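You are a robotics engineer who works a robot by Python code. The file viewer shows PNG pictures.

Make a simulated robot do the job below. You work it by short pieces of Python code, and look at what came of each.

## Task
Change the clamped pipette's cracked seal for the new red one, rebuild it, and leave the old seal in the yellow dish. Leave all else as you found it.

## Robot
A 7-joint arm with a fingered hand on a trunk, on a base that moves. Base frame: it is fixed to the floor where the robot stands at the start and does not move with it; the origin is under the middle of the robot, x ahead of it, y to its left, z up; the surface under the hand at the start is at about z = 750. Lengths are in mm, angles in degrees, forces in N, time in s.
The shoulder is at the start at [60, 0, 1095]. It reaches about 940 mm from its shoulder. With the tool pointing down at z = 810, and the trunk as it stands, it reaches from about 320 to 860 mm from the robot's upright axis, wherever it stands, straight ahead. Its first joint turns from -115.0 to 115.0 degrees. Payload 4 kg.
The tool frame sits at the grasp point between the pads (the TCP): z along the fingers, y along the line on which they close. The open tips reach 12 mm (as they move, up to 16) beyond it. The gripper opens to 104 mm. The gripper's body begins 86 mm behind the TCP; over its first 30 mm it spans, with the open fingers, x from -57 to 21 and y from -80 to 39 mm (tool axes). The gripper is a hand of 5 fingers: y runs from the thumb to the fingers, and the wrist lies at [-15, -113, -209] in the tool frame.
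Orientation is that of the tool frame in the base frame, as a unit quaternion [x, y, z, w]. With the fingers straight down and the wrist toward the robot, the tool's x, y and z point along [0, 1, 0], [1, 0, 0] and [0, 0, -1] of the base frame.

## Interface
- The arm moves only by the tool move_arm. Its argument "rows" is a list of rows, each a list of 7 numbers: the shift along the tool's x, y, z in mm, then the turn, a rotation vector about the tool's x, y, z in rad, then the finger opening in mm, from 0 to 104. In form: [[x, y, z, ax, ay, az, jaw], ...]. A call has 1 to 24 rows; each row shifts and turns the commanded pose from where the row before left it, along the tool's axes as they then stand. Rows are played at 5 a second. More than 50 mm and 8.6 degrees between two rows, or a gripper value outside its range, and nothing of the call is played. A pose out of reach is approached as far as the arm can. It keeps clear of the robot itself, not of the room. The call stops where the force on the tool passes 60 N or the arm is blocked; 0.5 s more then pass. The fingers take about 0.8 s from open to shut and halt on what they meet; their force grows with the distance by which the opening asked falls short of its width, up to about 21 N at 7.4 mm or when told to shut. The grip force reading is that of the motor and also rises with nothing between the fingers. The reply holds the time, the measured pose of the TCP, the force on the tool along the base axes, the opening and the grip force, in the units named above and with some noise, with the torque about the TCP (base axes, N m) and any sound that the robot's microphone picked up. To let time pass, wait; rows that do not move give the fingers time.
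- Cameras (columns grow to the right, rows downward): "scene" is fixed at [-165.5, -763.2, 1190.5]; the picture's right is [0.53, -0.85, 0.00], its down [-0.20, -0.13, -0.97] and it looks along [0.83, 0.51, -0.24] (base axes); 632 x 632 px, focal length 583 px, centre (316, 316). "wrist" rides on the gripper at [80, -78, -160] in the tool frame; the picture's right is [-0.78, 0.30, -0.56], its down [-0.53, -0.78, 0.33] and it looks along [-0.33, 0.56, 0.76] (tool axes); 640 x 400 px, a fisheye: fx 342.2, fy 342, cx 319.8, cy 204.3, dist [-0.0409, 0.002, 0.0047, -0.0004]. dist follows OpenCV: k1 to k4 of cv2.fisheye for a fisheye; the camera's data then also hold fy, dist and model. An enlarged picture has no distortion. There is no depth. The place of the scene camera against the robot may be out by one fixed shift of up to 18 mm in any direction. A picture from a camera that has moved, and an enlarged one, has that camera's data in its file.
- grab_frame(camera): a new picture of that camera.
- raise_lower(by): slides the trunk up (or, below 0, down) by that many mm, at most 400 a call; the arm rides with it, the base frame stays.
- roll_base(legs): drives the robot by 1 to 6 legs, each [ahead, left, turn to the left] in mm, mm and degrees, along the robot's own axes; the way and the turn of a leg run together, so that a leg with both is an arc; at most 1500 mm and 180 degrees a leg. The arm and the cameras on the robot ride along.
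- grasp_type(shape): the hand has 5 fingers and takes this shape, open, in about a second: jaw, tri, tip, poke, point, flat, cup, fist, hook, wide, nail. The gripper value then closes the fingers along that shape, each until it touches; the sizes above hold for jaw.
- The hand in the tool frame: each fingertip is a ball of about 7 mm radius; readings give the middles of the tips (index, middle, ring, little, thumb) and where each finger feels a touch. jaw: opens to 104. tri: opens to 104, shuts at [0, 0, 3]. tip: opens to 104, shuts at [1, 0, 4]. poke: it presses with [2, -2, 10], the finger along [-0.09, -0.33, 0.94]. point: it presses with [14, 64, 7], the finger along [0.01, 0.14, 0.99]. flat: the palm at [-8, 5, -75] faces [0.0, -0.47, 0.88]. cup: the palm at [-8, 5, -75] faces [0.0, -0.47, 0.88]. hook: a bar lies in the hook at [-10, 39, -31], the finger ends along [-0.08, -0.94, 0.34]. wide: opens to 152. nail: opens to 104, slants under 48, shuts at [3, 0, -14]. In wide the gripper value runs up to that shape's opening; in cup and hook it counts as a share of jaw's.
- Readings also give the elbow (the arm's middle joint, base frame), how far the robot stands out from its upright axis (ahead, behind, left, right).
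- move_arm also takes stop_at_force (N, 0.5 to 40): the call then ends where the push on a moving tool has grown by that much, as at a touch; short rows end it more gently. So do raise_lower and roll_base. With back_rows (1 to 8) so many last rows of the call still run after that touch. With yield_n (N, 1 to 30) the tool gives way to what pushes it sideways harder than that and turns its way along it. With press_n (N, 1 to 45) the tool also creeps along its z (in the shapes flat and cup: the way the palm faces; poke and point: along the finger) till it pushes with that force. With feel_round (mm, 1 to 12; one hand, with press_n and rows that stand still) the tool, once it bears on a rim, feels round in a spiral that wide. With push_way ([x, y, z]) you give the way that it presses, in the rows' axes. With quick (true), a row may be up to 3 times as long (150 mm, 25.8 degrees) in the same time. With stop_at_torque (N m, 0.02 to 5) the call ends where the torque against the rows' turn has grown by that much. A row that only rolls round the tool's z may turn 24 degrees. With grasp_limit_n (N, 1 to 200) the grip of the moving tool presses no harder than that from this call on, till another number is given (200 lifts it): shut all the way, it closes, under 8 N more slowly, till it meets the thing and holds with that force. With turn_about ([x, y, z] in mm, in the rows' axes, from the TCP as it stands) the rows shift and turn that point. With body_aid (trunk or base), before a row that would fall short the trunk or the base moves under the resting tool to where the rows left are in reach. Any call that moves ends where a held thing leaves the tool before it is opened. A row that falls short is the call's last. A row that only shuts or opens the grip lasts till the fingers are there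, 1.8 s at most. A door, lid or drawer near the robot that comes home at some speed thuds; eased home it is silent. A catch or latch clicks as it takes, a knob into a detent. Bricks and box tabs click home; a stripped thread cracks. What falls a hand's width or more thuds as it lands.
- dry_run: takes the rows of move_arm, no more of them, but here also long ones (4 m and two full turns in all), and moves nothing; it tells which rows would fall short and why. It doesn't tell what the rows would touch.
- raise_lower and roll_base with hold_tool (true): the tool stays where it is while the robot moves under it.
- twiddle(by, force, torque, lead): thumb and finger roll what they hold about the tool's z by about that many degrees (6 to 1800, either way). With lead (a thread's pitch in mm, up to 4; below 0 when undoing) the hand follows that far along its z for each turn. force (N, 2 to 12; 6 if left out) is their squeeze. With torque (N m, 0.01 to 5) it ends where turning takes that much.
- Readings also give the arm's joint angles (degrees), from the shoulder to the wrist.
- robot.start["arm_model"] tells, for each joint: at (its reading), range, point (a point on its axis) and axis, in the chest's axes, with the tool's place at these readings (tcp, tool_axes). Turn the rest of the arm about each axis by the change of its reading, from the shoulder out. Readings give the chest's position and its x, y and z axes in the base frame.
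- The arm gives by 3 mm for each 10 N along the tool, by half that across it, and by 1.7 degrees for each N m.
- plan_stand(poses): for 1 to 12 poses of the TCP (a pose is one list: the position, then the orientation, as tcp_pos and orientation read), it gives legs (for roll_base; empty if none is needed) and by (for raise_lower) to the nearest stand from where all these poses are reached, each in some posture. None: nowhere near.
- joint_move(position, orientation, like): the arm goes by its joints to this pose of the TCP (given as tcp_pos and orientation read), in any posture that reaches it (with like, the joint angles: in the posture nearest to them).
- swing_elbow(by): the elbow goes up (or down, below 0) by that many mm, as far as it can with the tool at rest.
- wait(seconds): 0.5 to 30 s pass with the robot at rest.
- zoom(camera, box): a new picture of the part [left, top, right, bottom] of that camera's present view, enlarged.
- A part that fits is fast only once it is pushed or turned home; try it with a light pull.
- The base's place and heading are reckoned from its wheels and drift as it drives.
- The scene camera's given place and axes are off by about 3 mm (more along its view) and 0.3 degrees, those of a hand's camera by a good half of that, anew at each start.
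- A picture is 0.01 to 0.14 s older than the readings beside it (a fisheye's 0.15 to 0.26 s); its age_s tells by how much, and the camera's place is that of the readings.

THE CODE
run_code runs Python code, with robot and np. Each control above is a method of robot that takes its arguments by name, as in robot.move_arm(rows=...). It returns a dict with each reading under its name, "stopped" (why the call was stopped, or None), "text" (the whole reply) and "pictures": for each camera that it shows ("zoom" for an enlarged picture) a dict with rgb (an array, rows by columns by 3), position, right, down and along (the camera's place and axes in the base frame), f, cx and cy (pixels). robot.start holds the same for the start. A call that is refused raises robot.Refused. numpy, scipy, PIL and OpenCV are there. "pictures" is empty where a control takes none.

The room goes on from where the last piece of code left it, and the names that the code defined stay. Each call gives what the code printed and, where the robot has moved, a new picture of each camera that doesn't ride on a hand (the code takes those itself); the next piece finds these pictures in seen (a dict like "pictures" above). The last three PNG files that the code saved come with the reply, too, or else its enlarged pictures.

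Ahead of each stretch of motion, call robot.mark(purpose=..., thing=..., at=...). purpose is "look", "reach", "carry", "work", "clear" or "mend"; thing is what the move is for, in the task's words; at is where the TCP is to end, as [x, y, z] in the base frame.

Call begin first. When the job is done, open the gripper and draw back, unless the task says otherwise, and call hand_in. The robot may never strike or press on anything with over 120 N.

Request:
begin()

```text
The code runs in /workdir/runs/start0.
time_s: 0.0
tcp_pos: [518.1, -113.2, 1124.1]
orientation: [0.707, 0.708, -0.001, -0.001]
force: [0.7, -0.3, -0.5]
ft_torque: [-0.02, -0.03, 0.06]
grip_width: 103.6
grasp_force: 0.0
shape: jaw
fingertips: [[6.1, 58.1, 2.6], [-11.4, 58.9, 3.8], [-27.4, 58.5, -0.4], [-43.0, 57.1, -19.3], [0.0, -58.4, 2.2]]
joint angles: [27.1, 5.7, 7.2, 102.8, 18.6, 37.8, -31.5]
elbow: [92.4, -14.4, 1445.0]
trunk travel left (down, up): [-675.0, 315.0]
robot x, y, heading: [1.6, -1.5, -0.1]
stands out: [594.0, 276.0, 276.0, 276.0]
chest position: [1.2, -0.6, 1095.1]
chest axes: [[1.0, 0.0, -0.0009], [0.0, 1.0, -0.0003], [0.0009, 0.0003, 1.0]]
at 0 s; pictures: scene
```

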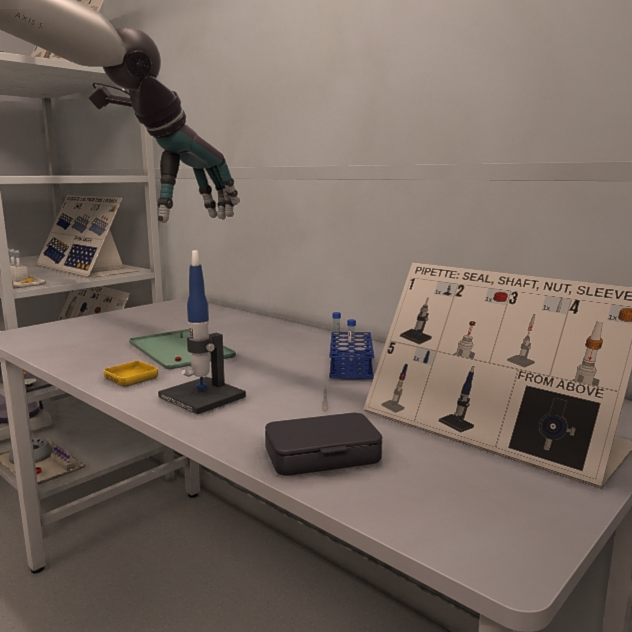

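```python
from PIL import Image
import cv2
def sv(p,name,scale=1):
    im=Image.fromarray(np.asarray(p['rgb']).astype('uint8'))
    if scale!=1: im=im.resize((int(im.width*scale),int(im.height*scale)),Image.LANCZOS)
    im.save(name)
def zm(cam,box,name=None):
    r=robot.zoom(camera=cam,box=box)
    p=r['pictures']['zoom']
    if name: sv(p,name)
    return p
a=zm('scene',[360,250,632,500],'a.png')
b=zm('scene',[90,240,270,420],'b.png')
w=robot.grab_frame(camera='wrist')['pictures']['wrist']; sv(w,'c.png',1.5)
print(robot.start.keys()); print(robot.start['arm_model'])
print({k:v for k,v in a.items() if k!='rgb'}, a['rgb'].shape)
print({k:v for k,v in w.items() if k!='rgb'})
```

```text
dict_keys(['stopped', 'text', 'time_s', 'tcp_pos', 'orientation', 'force', 'ft_torque', 'grip_width', 'grasp_force', 'shape', 'fingertips', 'joint angles', 'elbow', 'trunk travel left (down, up)', 'robot x, y, heading', 'stands out', 'chest position', 'chest axes', 'pictures', 'arm_model'])
{'at': [27.11, 5.71, 7.17, 102.75, 18.59, 37.83, -31.48], 'range': [[-112.0, 112.0], [-18.0, 155.0], [-147.0, 147.0], [2.0, 152.0], [-164.0, 164.0], [-115.0, 115.0], [-172.0, 172.0]], 'point': [[59.1, -0.3, -99.8], [59.0, -0.3, 0.2], [68.2, -5.1, 104.7], [89.7, -16.3, 348.5], [189.7, -52.2, 313.1], [402.4, -128.4, 238.1], [444.5, -128.4, 182.2]], 'axis': [[0.0009, 0.0003, -1.0], [0.4556, 0.8902, 0.0007], [0.0877, -0.0457, 0.9951], [0.3415, 0.9398, 0.013], [0.8933, -0.3203, -0.3153], [0.4168, 0.8527, 0.3148], [0.6025, 0.0001, -0.7981]], 'slides': [False, False, False, False, False, False, False], 'tcp': [516.0, -113.4, 29.0], 'tool_axes': [[0.0001, 1.0, 0.0002], [1.0, -0.0001, 0.0009], [0.0009, 0.0002, -1.0]]}
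{'position': array([-165.5, -763.2, 1190.5]), 'right': array([ 0.526 , -0.8505,  0.    ]), 'down': array([-0.2036, -0.1259, -0.9709]), 'along': array([ 0.8258,  0.5107, -0.2394]), 'f': 1353.8, 'cx': -102.2, 'cy': 178.9, 'age_s': 0.046} (632, 632, 3)
{'position': array([ 440.8,  -32.9, 1282.7]), 'right': array([ 0.296 , -0.7757,  0.5573]), 'down': array([-0.7773, -0.5348, -0.3316]), 'along': array([ 0.5553, -0.335 , -0.7612]), 'f': 342.2, 'cx': 319.8, 'cy': 204.3, 'fy': 342.0, 'dist': array([-0.0409,  0.002 ,  0.0047, -0.0004]), 'model': 'fisheye', 'age_s': 0.199}
at 0 s; pictures: a.png, b.png, c.png
```

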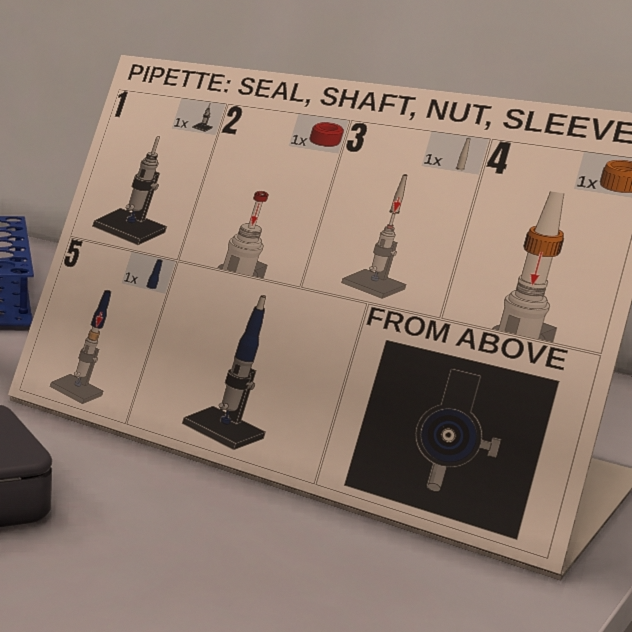

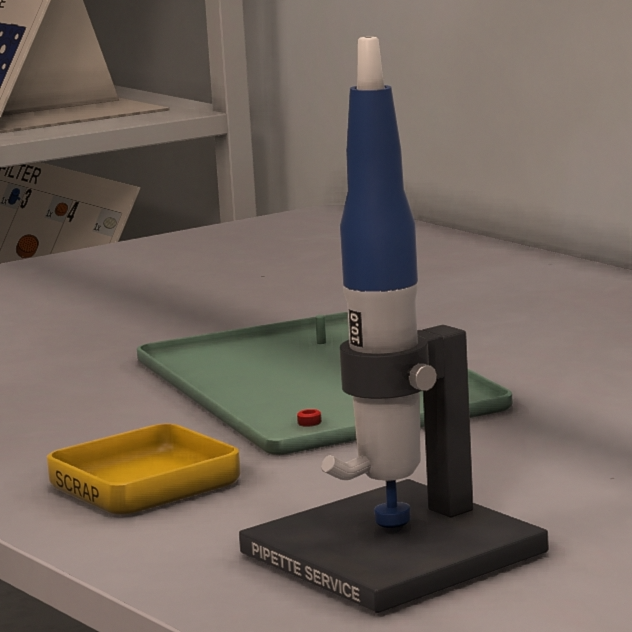

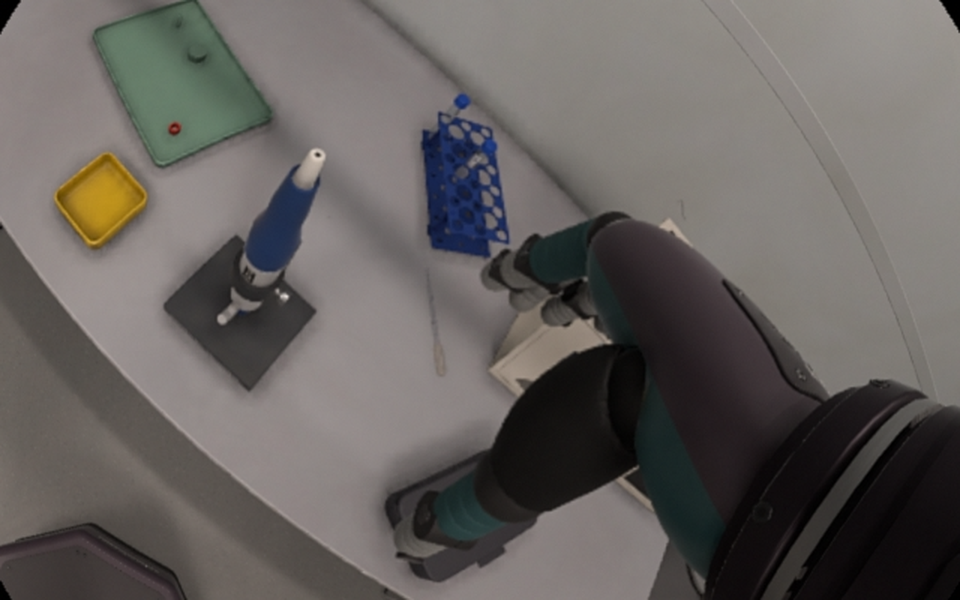

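```python
a=zm('scene',[385,270,495,380],'a.png')
b=zm('scene',[495,280,632,417],'b.png')
c=zm('scene',[370,335,490,455],'c.png')
```

```text
at 0 s; pictures: a.png, b.png, c.png
```

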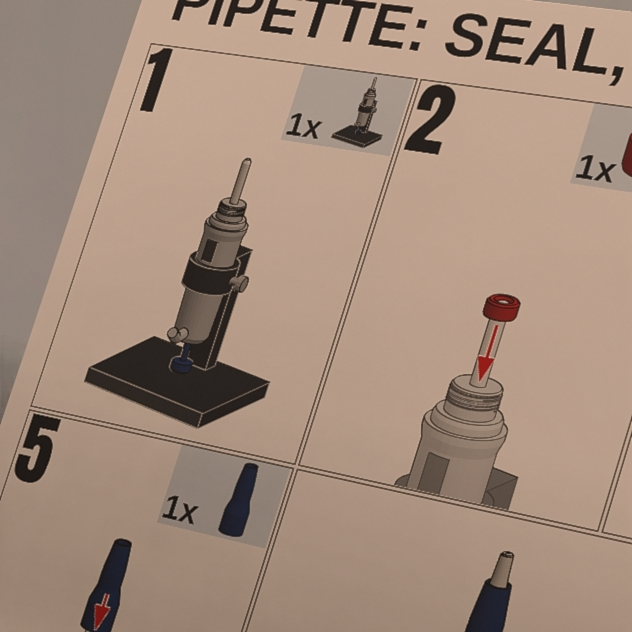

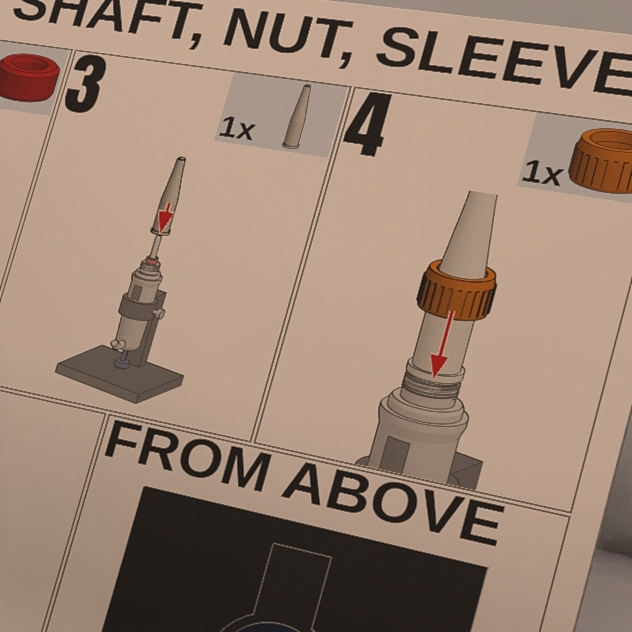

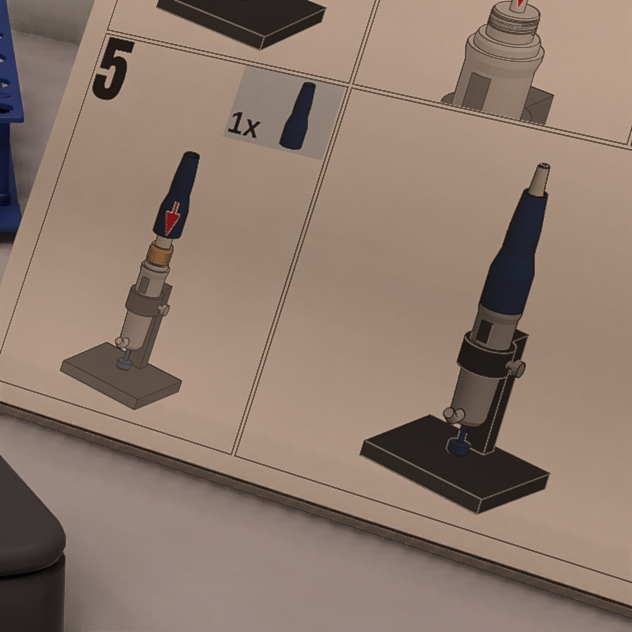

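```python
a=zm('wrist',[50,0,200,120],'a.png')
b=zm('wrist',[100,85,240,270],'b.png')
c=zm('scene',[125,300,245,390],'c.png')
for p in (a,b,c): print({k:v for k,v in p.items() if k!='rgb'}, p['rgb'].shape)
```

```text
{'position': array([ 440.8,  -32.9, 1282.7]), 'right': array([ 0.296 , -0.7757,  0.5573]), 'down': array([-0.7773, -0.5348, -0.3316]), 'along': array([ 0.5553, -0.335 , -0.7612]), 'f': 681.8, 'cx': 896.3, 'cy': 749.8, 'age_s': 0.199} (640, 640, 3)
{'position': array([ 440.8,  -32.9, 1282.7]), 'right': array([ 0.296 , -0.7757,  0.5573]), 'down': array([-0.7773, -0.5348, -0.3316]), 'along': array([ 0.5553, -0.335 , -0.7612]), 'f': 948.1, 'cx': 818.6, 'cy': 418.8, 'age_s': 0.199} (640, 640, 3)
{'position': array([-165.5, -763.2, 1190.5]), 'right': array([ 0.526 , -0.8505,  0.    ]), 'down': array([-0.2036, -0.1259, -0.9709]), 'along': array([ 0.8258,  0.5107, -0.2394]), 'f': 3068.5, 'cx': 1005.9, 'cy': 163.3, 'age_s': 0.046} (632, 632, 3)
at 0 s; pictures: a.png, b.png, c.png
```

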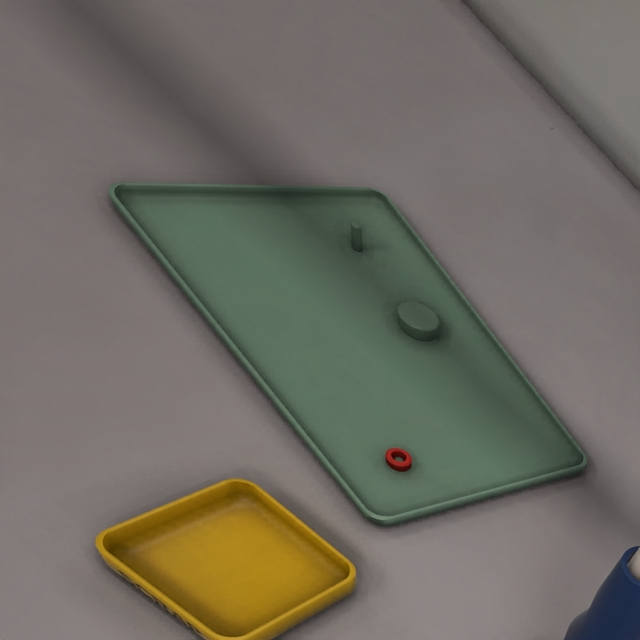

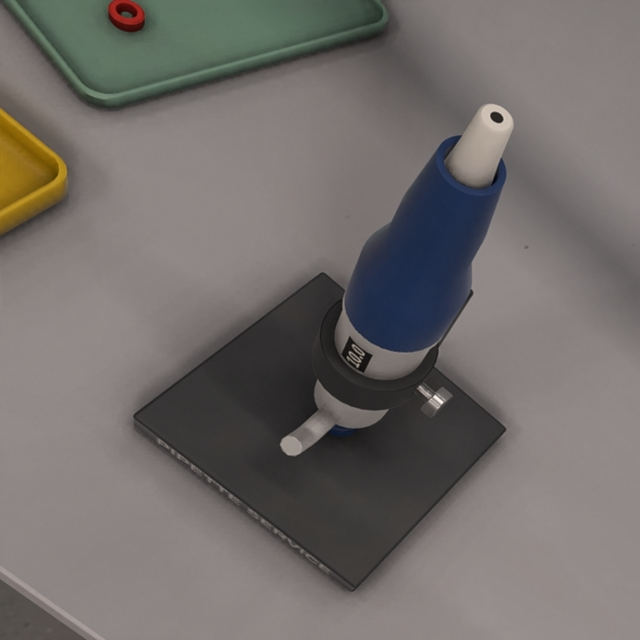

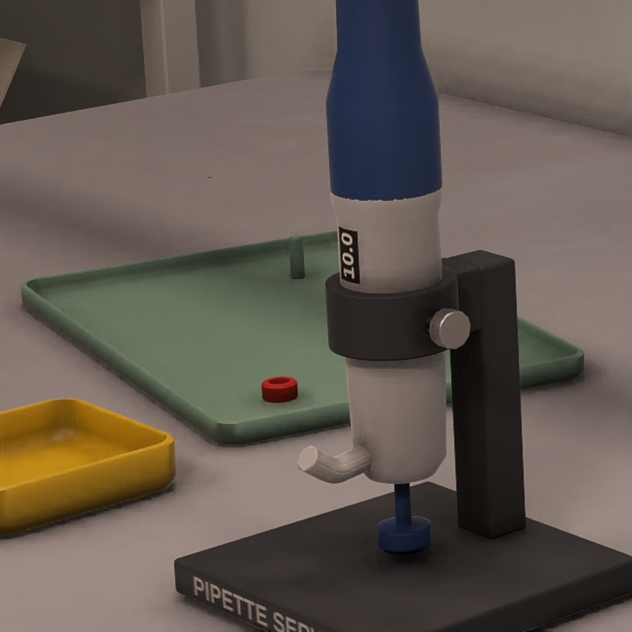

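```python
from scipy.spatial.transform import Rotation as Rot
from scipy.optimize import least_squares
np.set_printoptions(precision=2,suppress=True,linewidth=150)
def ray(p,u,v):
    if p.get('model')=='fisheye':
        K=np.array([[p['f'],0,p['cx']],[0,p['fy'],p['cy']],[0,0,1.]])
        xy=cv2.fisheye.undistortPoints(np.array([[[u,v]]],float),K,np.array(p['dist'],float))[0,0]
    else: xy=((u-p['cx'])/p['f'],(v-p['cy'])/p['f'])
    d=np.array(p['along'])+xy[0]*np.array(p['right'])+xy[1]*np.array(p['down'])
    return np.array(p['position'],float),d/np.linalg.norm(d)
def proj(p,X):
    d=np.array(X,float)-p['position']; c=np.array([d@p['right'],d@p['down'],d@p['along']])
    if p.get('model')=='fisheye':
        r=np.hypot(c[0],c[1]); th=np.arctan2(r,c[2]); k=p['dist']
        td=th*(1+k[0]*th**2+k[1]*th**4+k[2]*th**6+k[3]*th**8)
        return np.array([p['cx']+p['f']*td*c[0]/r,p['cy']+p['fy']*td*c[1]/r])
    return np.array([p['cx']+p['f']*c[0]/c[2],p['cy']+p['f']*c[1]/c[2]])
def tri(*rays):
    A=np.zeros((3,3));b=np.zeros(3)
    for o,d in rays:
        M=np.eye(3)-np.outer(d,d);A+=M;b+=M@o
    X=np.linalg.solve(A,b)
    return X,[ (np.eye(3)-np.outer(d,d))@(o-X) for o,d in rays]
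def onz(p,u,v,z):
    o,d=ray(p,u,v); return o+d*(z-o[2])/d[2]
wa,wb,sc=a,b,c
sb=zm('scene',[90,240,270,420])
pairs={'tip':((wb,496,116),(sb,369,38)),
'seal':((wa,398.5,457),(sc,279.5,381.5)),
'peg':((wa,356,225),(sc,296,237)),
'hook':((wb,291,446),(sb,328,464)),
'knob':((wb,430,408),(sb,423,377)),
'b1':((wb,134,416),(sb,240,531)),
'b2':((wb,352,586),(sb,376,592)),
'b3':((wb,506,428),(sb,548,533)),
'b4':((wb,324,272),(sb,411,480)),
}
for k,(x,y) in pairs.items():
    X,e=tri(ray(*x),ray(*y)); print(k,X,e[0]-e[1])
s1=zm('scene',[150,240,255,345],'a.png')
s2=zm('wrist',[150,85,240,200],'b.png')
s3=zm('wrist',[90,0,170,100],'c.png')
```

```text
tip [ 634.48   -5.08 1049.26] [ 0.63 -0.58  0.45]
seal [776.98 199.3  768.12] [ 2.47 -2.12  0.67]
peg [925.31 333.51 781.5 ] [ 2.39 -2.07  0.81]
hook [596.52   2.79 821.79] [ 2.42 -2.08  0.67]
knob [627.11 -37.82 868.88] [-0.71  0.63 -0.32]
b1 [590.56  67.8  771.73] [ 2.63 -2.21  0.35]
b2 [567.72 -54.57 770.3 ] [ 1.38 -1.19  0.4 ]
b3 [682.92 -77.6  770.05] [ 2.01 -1.8   1.11]
b4 [706.4   45.83 770.79] [ 1.78 -1.55  0.69]
at 0 s; pictures: a.png, b.png, c.png
```

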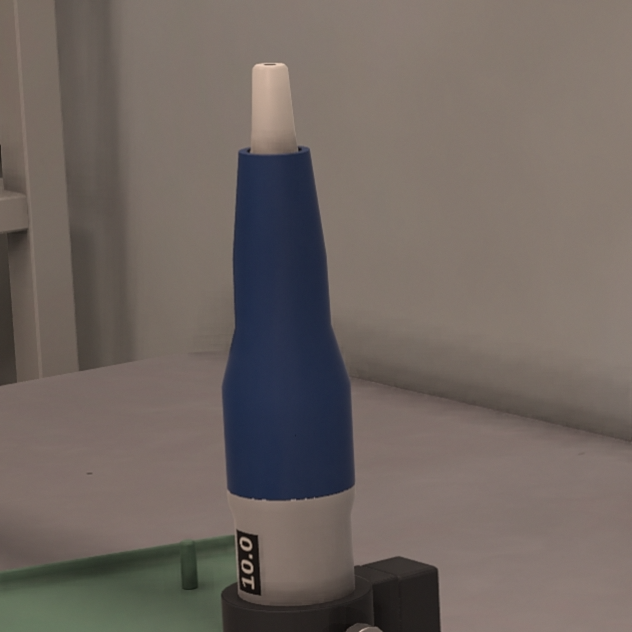

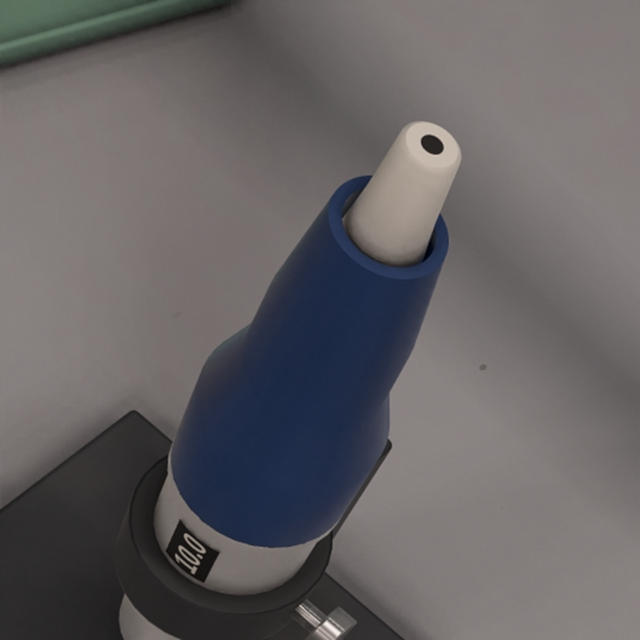

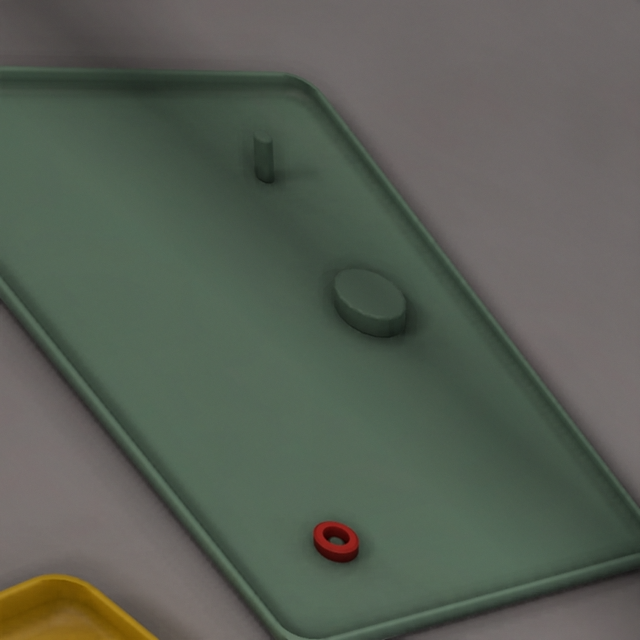

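```python
from PIL import ImageDraw
st=robot.start
def pose(r): return np.array(r['tcp_pos'],float),Rot.from_quat(r['orientation']).as_matrix()
def tips(r):
    P,R=pose(r); return [P+R@np.array(t) for t in r['fingertips']]
def overlay(p,pts,name,rad=None,col='yellow'):
    im=Image.fromarray(np.asarray(p['rgb']).astype('uint8')); d=ImageDraw.Draw(im)
    for X in pts:
        u,v=proj(p,X)
        if rad:
            rr=rad*p['f']/((np.array(X)-p['position'])@p['along']); d.ellipse([u-rr,v-rr,u+rr,v+rr],outline=col)
        d.line([u-3,v,u+3,v],fill='red');d.line([u,v-3,u,v+3],fill='red')
    im.save(name)
z=zm('scene',[145,135,250,240]); overlay(z,tips(st),'a.png',7); z_hand=z
z2=zm('wrist',[240,140,420,390]); overlay(z2,tips(st),'b.png',7)
print([proj(z,t) for t in tips(st)])
```

```text
[array([418.39, 483.91]), array([469.47, 490.61]), array([513.56, 477.24]), array([553.3 , 407.74]), array([121.11, 510.7 ])]
at 0 s; pictures: a.png, b.png
```

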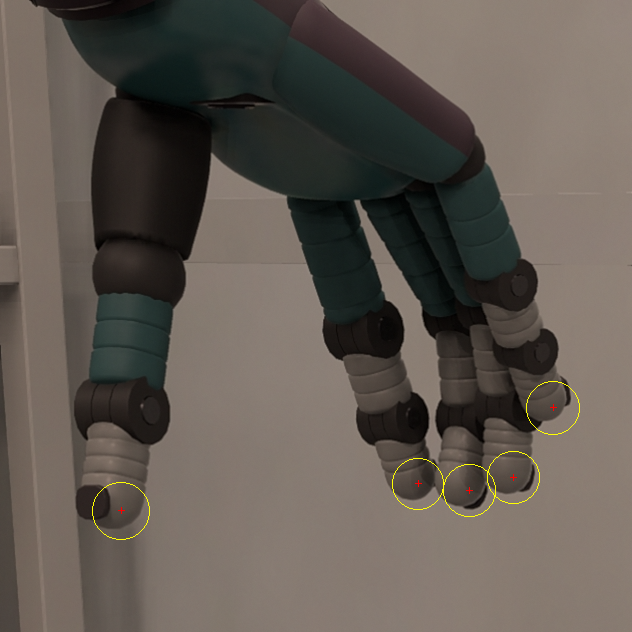

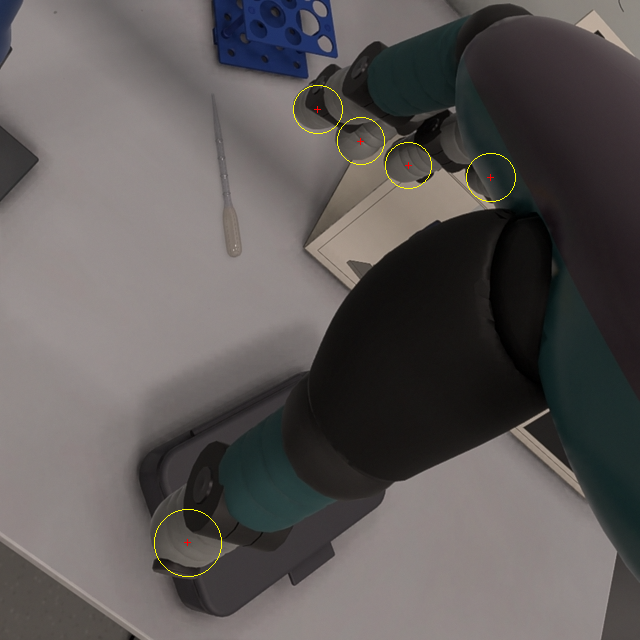

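```python
w0=w
print('boss',onz(s3,370,293,767),onz(s3,337,283,767),onz(s3,405,305,767))
print('peg',onz(s3,262,138,781),onz(s3,265,178,760))
for nm,uv in dict(t1=(110,187),t2=(378,190),t3=(586,465),t4=(378,522)).items(): print(nm,onz(wa,*uv,767))
for uv in [(37,131),(72,102),(98,133),(62,165)]: print('dish',onz(w0,*uv,777))
for uv in [(2,152),(100,270),(265,398)]: print('edge',onz(w0,*uv,756))
sc0=st['pictures']['scene']
for uv in [(5,352),(250,476),(480,602)]: print('edge s',onz(sc0,*uv,756))
AX=np.array([634.5,-5.0])
def on_axis(p,u,v,ax=None):
    ax=AX if ax is None else ax
    o,d=ray(p,u,v); t=((ax-o[:2])@d[:2])/(d[:2]@d[:2]); X=o+t*d
    n=np.array([d[1],-d[0]]);n/=np.linalg.norm(n)
    return np.array([(X[:2]-ax)@n,X[2]])
for l,r in [((252,68),(288,68)),((251,150),(297,150)),((238.5,151),(310,150)),((233,257),(325,253)),((234,327),(331,324)),((222,385),(350,380)),((227,490),(355,485))]:
    print(on_axis(s1,*l),on_axis(s1,*r))
print('btn',on_axis(sc,404,524),on_axis(sc,404,540))
am=st['arm_model']
Q0=np.radians(am['at']);PT=np.array(am['point']);AXS=np.array(am['axis']);AXS/=np.linalg.norm(AXS,axis=1)[:,None]
RNG=np.radians(am['range']);T0=np.array(am['tcp']);R0=np.array(am['tool_axes']).T
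def fk(q,all=False):
    R=np.eye(3);t=np.zeros(3);pts=[]
    for i in range(7):
        pts.append(R@PT[i]+t)
        Ri=Rot.from_rotvec(AXS[i]*(q[i]-Q0[i])).as_matrix()
        t=t+R@(PT[i]-Ri@PT[i]);R=R@Ri
    return (R@T0+t,R@R0,pts) if all else (R@T0+t,R@R0)
print(fk(Q0)); print(np.linalg.norm(PT[3]-PT[1]),np.linalg.norm(PT[5]-PT[3]),np.linalg.norm(PT[6]-PT[5]))
print(R0.T@(PT[5]-T0),R0.T@(PT[6]-T0))
zm('scene',[0,300,316,616],'a.png');
```

```text
boss [902.91 268.42 767.  ] [895.78 278.6  767.  ] [909.97 256.84 767.  ]
peg [926.64 332.91 781.  ] [927.76 333.3  760.  ]
t1 [831.19 423.87 767.  ]
t2 [988.09 359.15 767.  ]
t3 [879.38 109.18 767.  ]
t4 [724.08 175.18 767.  ]
dish [612.4  249.65 777.  ]
dish [692.56 236.2  777.  ]
dish [675.49 155.02 777.  ]
dish [594.39 169.72 777.  ]
edge [550.87 291.59 756.  ]
edge [500.17  27.03 756.  ]
edge [ 436.96 -296.62  756.  ]
edge s [607.2  625.56 756.  ]
edge s [ 444.38 -271.66  756.  ]
edge s [ 364.82 -636.08  756.  ]
[  -6.3  1048.31] [   4.57 1048.01]
[  -7.87 1022.89] [   6.1  1022.44]
[ -11.67 1022.71] [  10.06 1022.33]
[-15.03 989.53] [ 13.16 989.72]
[-15.86 967.31] [ 13.99 967.  ]
[-20.49 948.95] [ 19.08 948.75]
[-20.71 914.92] [ 19.16 914.48]
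btn [ -0.45 785.87] [ -0.75 779.55]
(array([ 516. , -113.4,   29. ]), array([[ 0.,  1.,  0.],
       [ 1., -0.,  0.],
       [ 0.,  0., -1.]]))
350.01625676531086 350.05122482288215 69.98014003987133
[ -14.97 -113.41 -209.21] [ -14.98  -71.36 -153.27]
at 0 s; pictures: a.png
```

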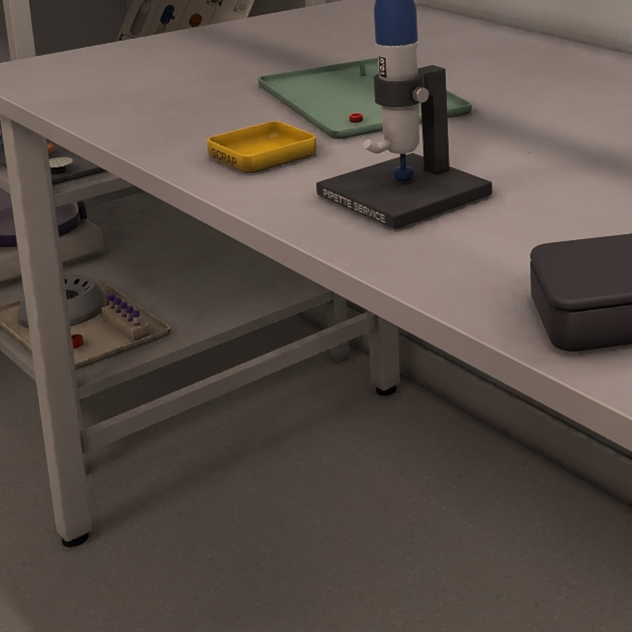

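```python
RD=np.array([[0,1,0],[1,0,0],[0,0,-1.]])
def ori(yaw,tilt=0):
    # tilt about tool y so that 'up' = (sin a,0,-cos a) in the tool frame
    return Rot.from_euler('z',yaw,degrees=True).as_matrix()@RD@Rot.from_euler('y',tilt,degrees=True).as_matrix()
print(ori(0,28).T@[0,0,1])
def rows_to(P0,R0_,poses):
    rows=[]
    for P,R,j in poses:
        rows.append(list(map(float,np.r_[R0_.T@(np.array(P)-P0),Rot.from_matrix(R0_.T@R).as_rotvec(),j])))
        P0,R0_=np.array(P,float),R
    return rows
P,R=pose(st)
N=np.array([634.5,-5,932])
for sgn in (1,-1):
    ps=[(N+[0,0,100],ori(0,28),60),(N,ori(0,28),60)]+[(N,ori(sgn*k*10,28),60) for k in range(1,21)]
    r=robot.dry_run(rows=rows_to(P,R,ps)); print(sgn,r['text'])
for X in ([777,199,765],[903,268,775],[927,333,850],[830,260,830],[840,340,830]):
    r=robot.dry_run(rows=rows_to(P,R,[(X,ori(20,0),60)])); print(X,r['text'])
```

```text
[ 0.47  0.   -0.88]
1 would fall short: row 12, 13, 14, 15, 16, 17, 18, 19, 20, 21, 22 (row 12: joint 6 at its end (1 is at the shoulder); short by 2.0 mm and 7.0 degrees; another posture of the arm reaches the last pose; with body_aid the robot looks for a place from which the rows are in reach)
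fingertips at the last pose, as now bent (base frame): [[582.0, -31.0, 932.0], [576.0, -18.0, 923.0], [570.0, -2.0, 918.0], [565.0, 20.0, 928.0], [690.0, 14.0, 930.0]]
-1 would fall short: row 20, 21, 22 (row 20: joint 5, 6 at its end (1 is at the shoulder); short by 1.0 mm and 9.0 degrees; no clear posture reaches the last pose from here; it does with the base 100.0 mm ahead and 0.0 to the left; it does with the tool turned by [-9.0, -25.0, 14.0] degrees about the base axes; with body_aid the robot looks for a place from which the rows are in reach)
fingertips at the last pose, as now bent (base frame): [[577.0, 9.0, 932.0], [581.0, 23.0, 923.0], [587.0, 38.0, 918.0], [597.0, 59.0, 928.0], [689.0, -26.0, 930.0]]
[777, 199, 765] every row is in reach
fingertips at the last pose, as now bent (base frame): [[830.0, 224.0, 762.0], [837.0, 208.0, 761.0], [842.0, 193.0, 765.0], [846.0, 178.0, 784.0], [722.0, 179.0, 763.0]]
[903, 268, 775] would fall short: row 1 (row 1: joint 4 at its end (1 is at the shoulder); short by 98.0 mm and 4.0 degrees; no clear posture reaches the last pose from here; it does with the base 200.0 mm ahead and 0.0 to the left; with body_aid the robot looks for a place from which the rows are in reach)
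fingertips at the last pose, as now bent (base frame): [[956.0, 293.0, 773.0], [963.0, 277.0, 772.0], [968.0, 261.0, 776.0], [972.0, 247.0, 795.0], [848.0, 248.0, 773.0]]
[927, 333, 850] would fall short: row 1 (row 1: joint 4 at its end (1 is at the shoulder); short by 143.0 mm and 4.0 degrees; no clear posture reaches the last pose from here; it does with the base 200.0 mm ahead and 0.0 to the left; with body_aid the robot looks for a place from which the rows are in reach)
fingertips at the last pose, as now bent (base frame): [[980.0, 358.0, 848.0], [987.0, 342.0, 847.0], [992.0, 326.0, 851.0], [996.0, 312.0, 870.0], [872.0, 312.0, 848.0]]
[830, 260, 830] every row is in reach
fingertips at the last pose, as now bent (base frame): [[883.0, 285.0, 827.0], [890.0, 269.0, 826.0], [895.0, 254.0, 830.0], [899.0, 239.0, 849.0], [775.0, 240.0, 828.0]]
[840, 340, 830] would fall short: row 1 (row 1: joint 4 at its end (1 is at the shoulder); short by 49.0 mm and 2.0 degrees; no clear posture reaches the last pose from here; it does with the base 100.0 mm ahead and 0.0 to the left; with body_aid the robot looks for a place from which the rows are in reach)
fingertips at the last pose, as now bent (base frame): [[893.0, 365.0, 827.0], [900.0, 349.0, 826.0], [905.0, 333.0, 830.0], [909.0, 319.0, 849.0], [785.0, 320.0, 828.0]]
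at 0 s; pictures: scene
```

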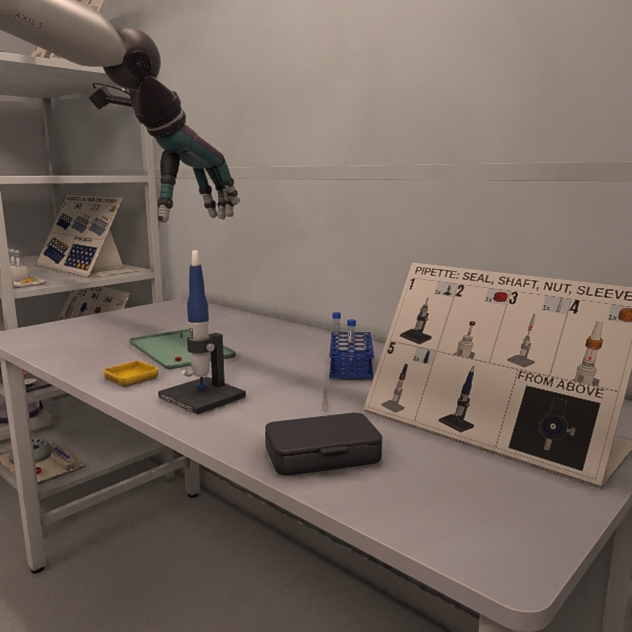

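```python
for i in range(4):
    r=robot.grab_frame(camera='wrist'); print(r.keys() if i==0 else '', r['text'][:300].replace('\n',' | '), r['pictures']['wrist']['position'])
def pq(P,R): return list(map(float,P))+list(map(float,Rot.from_matrix(R).as_quat()))
ps=[pq([634,-5,1135],ori(0)),pq([634,-5,932],ori(60,28)),pq([634,-5,932],ori(-110,28)),pq([927,333,845],ori(15)),pq([927,333,900],ori(15)),pq([903,268,775],ori(0,28)),pq([777,199,755],ori(10)),pq([840,340,830],ori(20)),pq([643,203,765],ori(10))]
print(robot.plan_stand(poses=ps)['text'])
```

```text
dict_keys(['stopped', 'text', 'taken', 'pictures']) taken [ 440.8  -32.9 1282.7]
 taken [ 440.8  -32.9 1282.7]
 taken [ 440.8  -32.9 1282.7]
 taken [ 440.8  -32.9 1282.7]
legs: [[225.0, 150.0, 0.0]]
by: 0.0
at 0 s; pictures: scene
```

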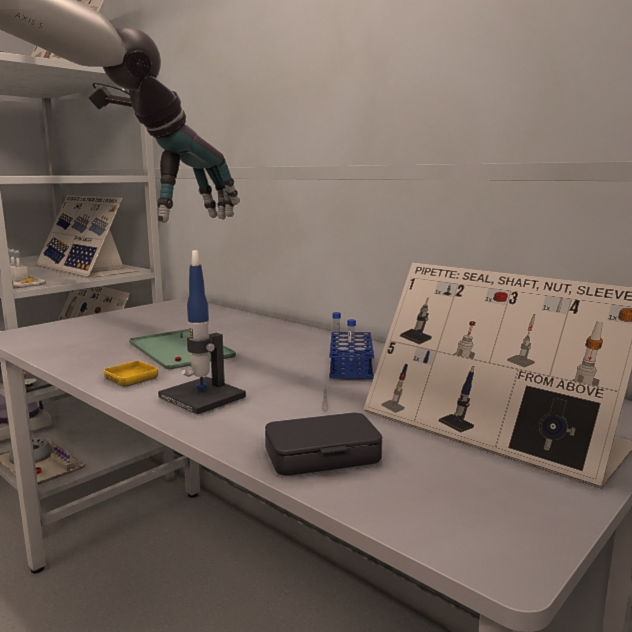

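```python
P,R=pose(st)
for sh in ([116,108,0],[150,120,0]):
    sh=np.array(sh); print('---',sh)
    for sgn in (1,-1):
        ps=[(N-sh+[0,0,100],ori(0,28),60),(N-sh,ori(0,28),60)]+[(N-sh,ori(sgn*k*10,28),60) for k in range(1,21)]
        r=robot.dry_run(rows=rows_to(P,R,ps)); print(sgn,r['text'].split('\n')[0][:160])
    for X,Ro in (([777,199,750],ori(0)),([903,268,775],ori(0,28)),([903,268,775],ori(-15,28)),([927,333,845],ori(15)),([927,333,845],ori(0)),([927,333,910],ori(0)),([927,333,910],ori(15)),([840,340,830],ori(0)),([634,-5,1150],ori(0)),([634,-5,1090],ori(0,28)),([634,-5,1090],ori(60,28)),([634,-5,1090],ori(-100,28))):
        r=robot.dry_run(rows=rows_to(P,R,[(np.array(X)-sh,Ro,60)])); print(X,r['text'].split('\n')[0][:120])
```

```text
--- [116 108   0]
1 every row is in reach
-1 every row is in reach
[777, 199, 750] every row is in reach
[903, 268, 775] every row is in reach
[903, 268, 775] every row is in reach
[927, 333, 845] every row is in reach
[927, 333, 845] every row is in reach
[927, 333, 910] every row is in reach
[927, 333, 910] every row is in reach
[840, 340, 830] every row is in reach
[634, -5, 1150] every row is in reach
[634, -5, 1090] every row is in reach
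[634, -5, 1090] every row is in reach
[634, -5, 1090] every row is in reach
--- [150 120   0]
1 every row is in reach
-1 every row is in reach
[777, 199, 750] every row is in reach
[903, 268, 775] every row is in reach
[903, 268, 775] every row is in reach
[927, 333, 845] every row is in reach
[927, 333, 845] every row is in reach
[927, 333, 910] every row is in reach
[927, 333, 910] every row is in reach
[840, 340, 830] every row is in reach
[634, -5, 1150] every row is in reach
[634, -5, 1090] every row is in reach
[634, -5, 1090] every row is in reach
[634, -5, 1090] every row is in reach
at 0 s; pictures: scene
```

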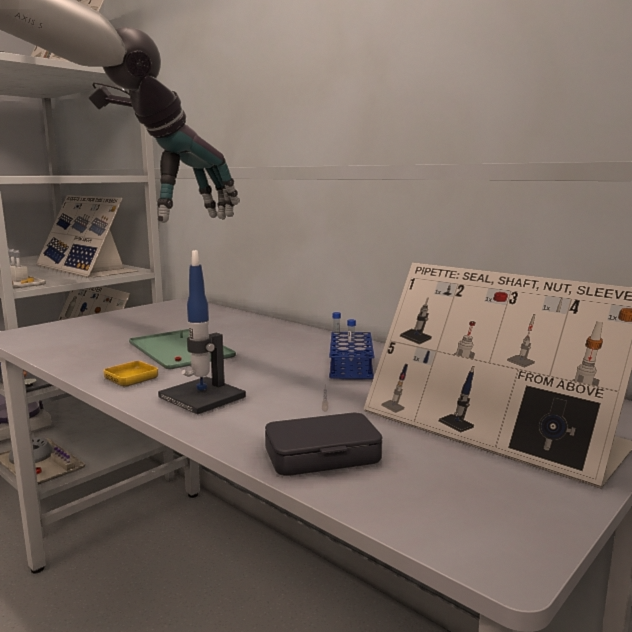

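```python
LOG=[]
def show(r):
    global last
    last=r; LOG.append(r)
    print(r['text'])
robot.mark(purpose='reach',thing='sleeve',at=[635,-2,1124])
r=robot.grasp_type(shape='tri'); show(r)
r=robot.roll_base(legs=[[117,111,0]]); show(r)
w1=robot.grab_frame(camera='wrist')['pictures']['wrist']; sv(w1,'a.png',1.5)
z=zm('scene',[150,140,300,290]); overlay(z,tips(r),'b.png',7)
```

```text
time_s: 0.9
tcp_pos: [518.2, -113.4, 1124.5]
orientation: [0.707, 0.708, -0.001, -0.001]
force: [0.3, -0.7, 0.3]
ft_torque: [0.03, -0.02, 0.0]
grip_width: 102.0
grasp_force: 0.0
shape: tri
fingertips: [[9.2, 57.4, 2.7], [-9.3, 59.2, 4.1], [-24.9, -8.1, -49.4], [-37.5, -7.0, -55.7], [0.0, -58.4, 2.2]]
joint angles: [27.1, 5.7, 7.2, 102.6, 18.5, 38.0, -31.4]
elbow: [92.4, -14.4, 1445.0]
trunk travel left (down, up): [-675.0, 315.0]
robot x, y, heading: [1.6, -1.5, -0.1]
stands out: [594.0, 276.0, 276.0, 276.0]
chest position: [1.2, -0.6, 1095.1]
chest axes: [[1.0, 0.0, -0.0009], [0.0, 1.0, -0.0003], [0.0009, 0.0003, 1.0]]
time_s: 2.7
tcp_pos: [634.0, 2.0, 1121.4]
orientation: [0.706, 0.708, -0.001, 0.0]
force: [-0.4, -0.6, 0.0]
ft_torque: [-0.03, 0.02, 0.0]
grip_width: 102.0
grasp_force: 0.1
shape: tri
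fingertips: [[9.2, 57.4, 2.7], [-9.3, 59.2, 4.1], [-25.0, -6.8, -56.1], [-36.5, -7.8, -61.6], [-0.2, -60.4, 1.8]]
joint angles: [27.1, 5.7, 7.2, 102.7, 18.5, 37.9, -31.4]
elbow: [207.1, 101.6, 1442.6]
trunk travel left (down, up): [-675.0, 315.0]
robot x, y, heading: [116.8, 115.5, 0.1]
stands out: [594.0, 276.0, 276.0, 276.0]
chest position: [117.9, 113.3, 1094.5]
chest axes: [[1.0, 0.0021, -0.0011], [-0.0021, 1.0, -0.0004], [0.0011, 0.0004, 1.0]]
at 3 s; pictures: scene, a.png, b.png
```

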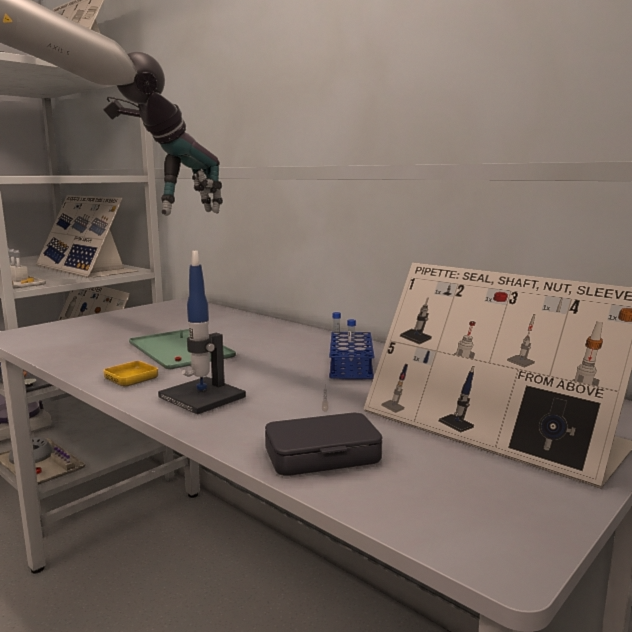

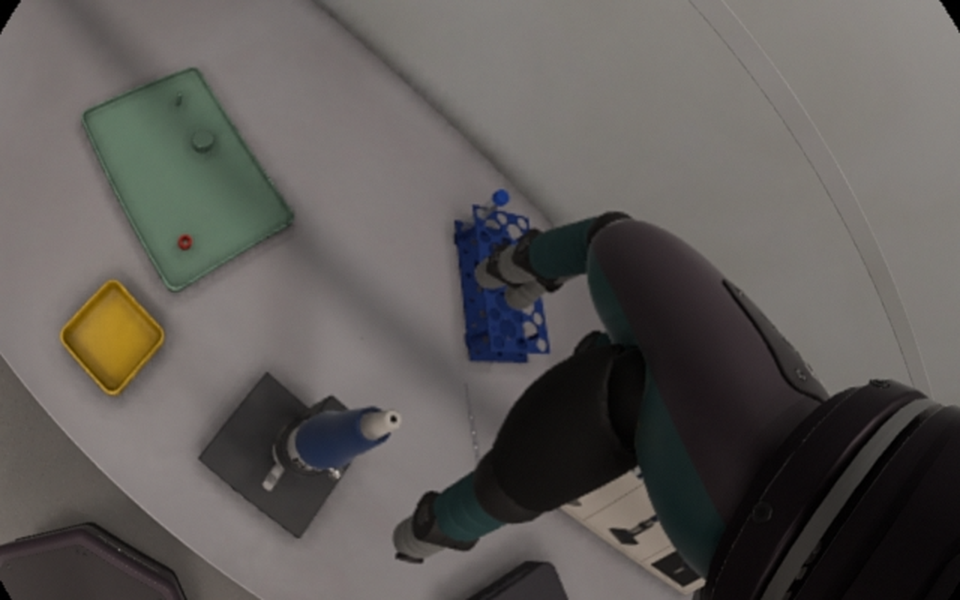

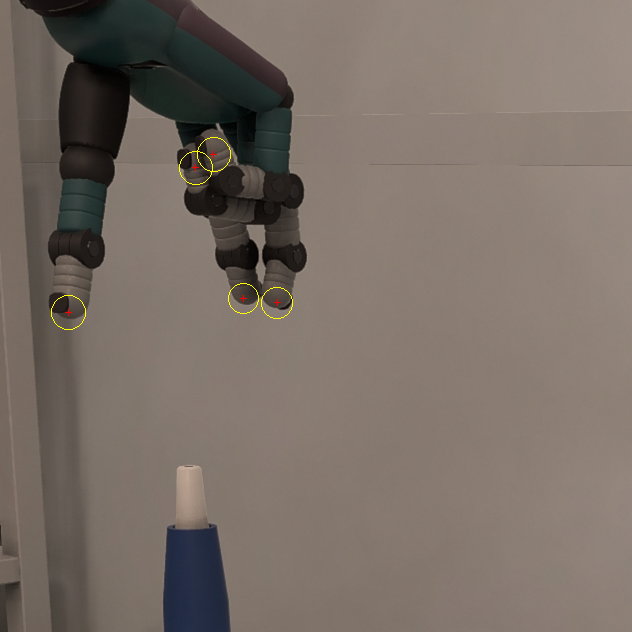

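```python
wc=zm('wrist',[170,235,290,355],'a.png')
wd=zm('wrist',[85,45,195,195],'b.png')
we=zm('wrist',[30,175,280,365],'c.png')
print({k:v for k,v in wc.items() if k!='rgb'})
print(proj(wc,[634.5,-5,1049]),proj(wd,[777,199.3,768]),proj(wd,[925.3,333.5,781.5]))
```

```text
{'position': array([ 558. ,   79.8, 1282.2]), 'right': array([ 0.3 , -0.77,  0.56]), 'down': array([-0.78, -0.54, -0.33]), 'along': array([ 0.56, -0.33, -0.76]), 'f': 1495.3, 'cx': 770.1, 'cy': -135.1, 'age_s': 0.209}
[519.73 244.4 ] [320.9  527.64] [249.41 135.87]
at 3 s; pictures: a.png, b.png, c.png
```

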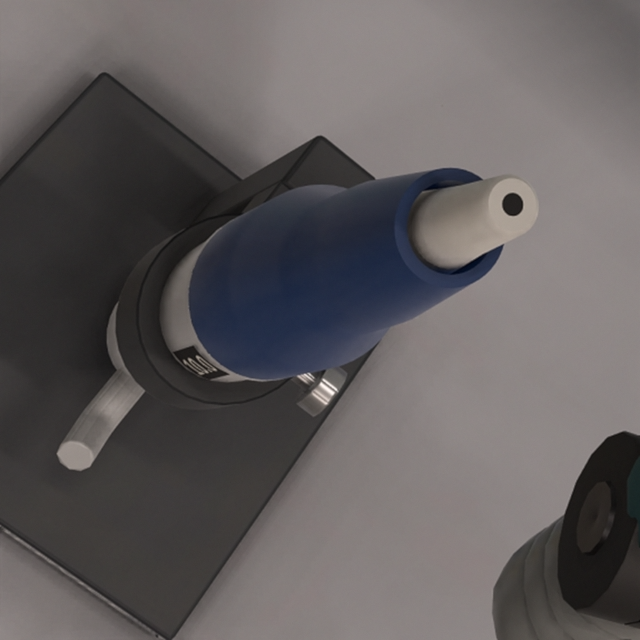

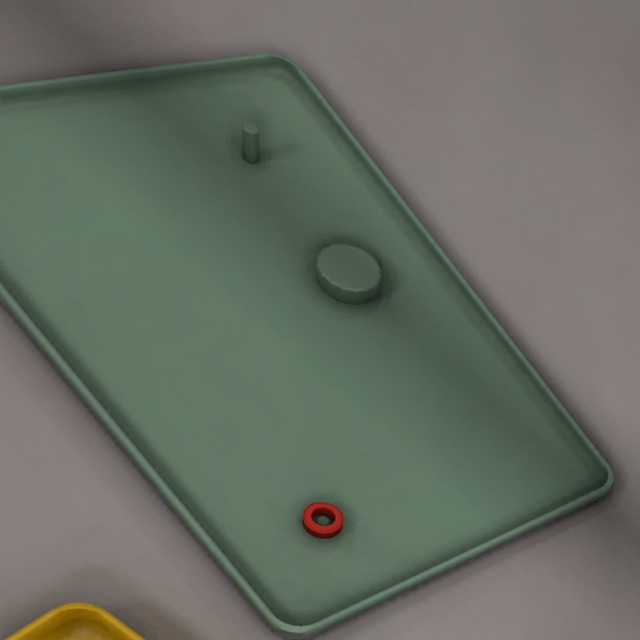

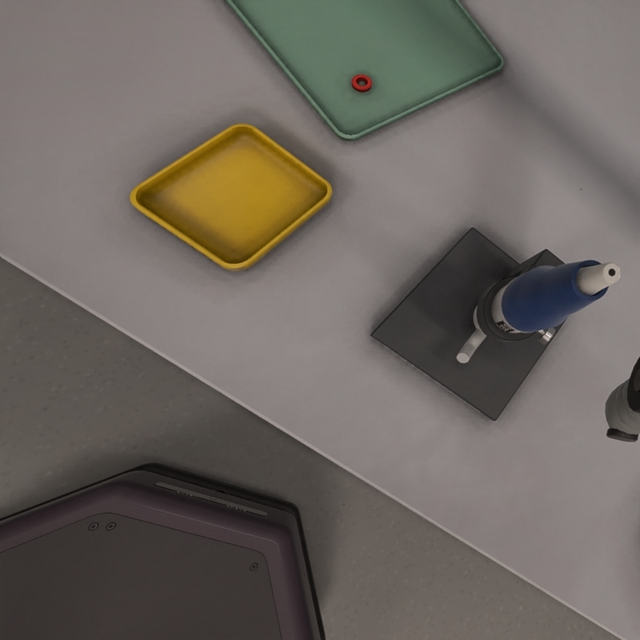

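```python
obs={'tip':[(s2,432,144.5),(s1,270,64.3),(wc,512.5,204.5)],
'seal':[(s3,336,537.5),(sc,279.5,381.5),(wd,323,517)],
'peg':[(s3,262,138),(sc,296,237),(wd,251,128)],
'hook':[(wb,291,446),(sb,328,464),(wc,75,456)],
'b1':[(wb,134,416),(sb,240,531),(we,372,333)],
'b2':[(wb,352,586),(sb,376,592),(we,494,418)],
'b4':[(wb,324,272),(sb,411,480),(we,473,228)],
'boss':[(s3,370,293),(wd,349,267)]}
for k,o in obs.items():
    rs=[ray(*x) for x in o]
    X,e=tri(*rs); print(k,X,np.round([np.linalg.norm(x) for x in e],1), 'wrist only',tri(rs[0],rs[-1])[0], 'sc+w1',tri(rs[1],rs[-1])[0] if len(rs)>2 else '')
for r,wp in ((st,w0),(last,w1)):
    P,R=pose(r); print(R.T@(wp['position']-P), R.T@wp['right'],R.T@wp['down'],R.T@wp['along'])
    p,Rf=fk(np.radians(r['joint angles'])); C=np.array(r['chest axes']).T
    print('fk',C@p+r['chest position'],P)
np.set_printoptions(precision=4); print(w0['right'],w1['right'],w0['along'],w1['along'],last['orientation']); np.set_printoptions(precision=2)
```

```text
tip [ 638.06   -2.77 1047.81] [3.1 1.9 2.6] wrist only [ 643.41   -4.55 1038.86] sc+w1 [ 639.22   -0.44 1048.84]
seal [780.38 201.61 766.34] [2.3 2.4 2.1] wrist only [788.93 205.54 751.99] sc+w1 [781.19 203.27 766.29]
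peg [928.51 335.94 780.06] [1.9 2.1 1.8] wrist only [941.14 343.76 766.08] sc+w1 [929.4  337.54 779.93]
hook [599.41   4.34 820.01] [2.6 2.6 2.6] wrist only [603.11   2.8  806.68] sc+w1 [600.44   6.21 820.04]
b1 [594.14  69.9  769.35] [3.  3.  3.3] wrist only [598.45  70.35 751.07] sc+w1 [595.49  71.96 769.36]
b2 [571.02 -53.11 768.19] [2.9 2.2 3.4] wrist only [574.29 -56.72 749.58] sc+w1 [572.8  -51.2  768.06]
b4 [708.8   47.24 769.4 ] [1.9 1.8 1.7] wrist only [713.75  47.01 758.61] sc+w1 [709.48  48.59 769.31]
boss [909.87 273.16 759.06] [0.2 0.2] wrist only [909.87 273.16 759.06] sc+w1 
[  80.41  -77.63 -158.38] [-0.78  0.29 -0.56] [-0.53 -0.78  0.33] [-0.34  0.56  0.76]
fk [ 517.14 -113.62 1123.43] [ 518.1 -113.2 1124.1]
[  77.79  -76.01 -160.8 ] [-0.78  0.29 -0.56] [-0.53 -0.78  0.33] [-0.34  0.56  0.76]
fk [ 634.18    1.18 1123.27] [ 634.     2.  1121.4]
[ 0.296  -0.7757  0.5573] [ 0.2978 -0.7748  0.5578] [ 0.5553 -0.335  -0.7612] [ 0.555  -0.3349 -0.7614] [0.706, 0.708, -0.001, 0.0]
at 3 s; pictures: none, as the robot has not moved
```

```python
r=robot.wait(seconds=0.5); show(r)
w1=robot.grab_frame(camera='wrist')['pictures']['wrist']; print(w1['position'])
P,R=pose(r); print(R.T@(w1['position']-P))
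z=zm('scene',[145,170,250,275]); overlay(z,tips(r),'a.png',7); zh1=z
print([proj(z,t) for t in tips(r)])
z2=zm('wrist',[240,140,420,390]); overlay(z2,tips(r),'b.png',7)
im=Image.open('a.png').crop((80,150,500,330)).resize((1260,540),Image.LANCZOS); im.save('c.png')
```

```text
time_s: 3.2
tcp_pos: [633.9, 2.0, 1121.5]
orientation: [0.706, 0.708, -0.001, -0.001]
force: [-0.1, 0.6, -0.2]
mean force: [0.12, 0.31, -0.22]
ft_torque: [0.01, 0.0, 0.03]
grip_width: 102.0
grasp_force: 0.1
shape: tri
fingertips: [[9.2, 57.4, 2.7], [-9.3, 59.2, 4.1], [-25.0, -6.8, -56.1], [-36.5, -7.8, -61.6], [-0.2, -60.4, 1.8]]
joint angles: [27.1, 5.7, 7.2, 102.7, 18.5, 37.9, -31.5]
elbow: [207.1, 101.6, 1442.6]
trunk travel left (down, up): [-675.0, 315.0]
robot x, y, heading: [117.0, 115.7, 0.1]
stands out: [594.0, 276.0, 276.0, 276.0]
chest position: [117.9, 113.3, 1094.5]
chest axes: [[1.0, 0.0021, -0.0009], [-0.0021, 1.0, -0.0003], [0.0009, 0.0003, 1.0]]
[ 557.9   79.8 1282.3]
[  78.02  -76.23 -160.58]
[array([377.85, 245.89]), array([426.05, 252.03]), array([309.86,  59.13]), array([335.95,  40.14]), array([127.31, 264.86])]
at 3 s; pictures: scene, a.png, b.png, c.png
```

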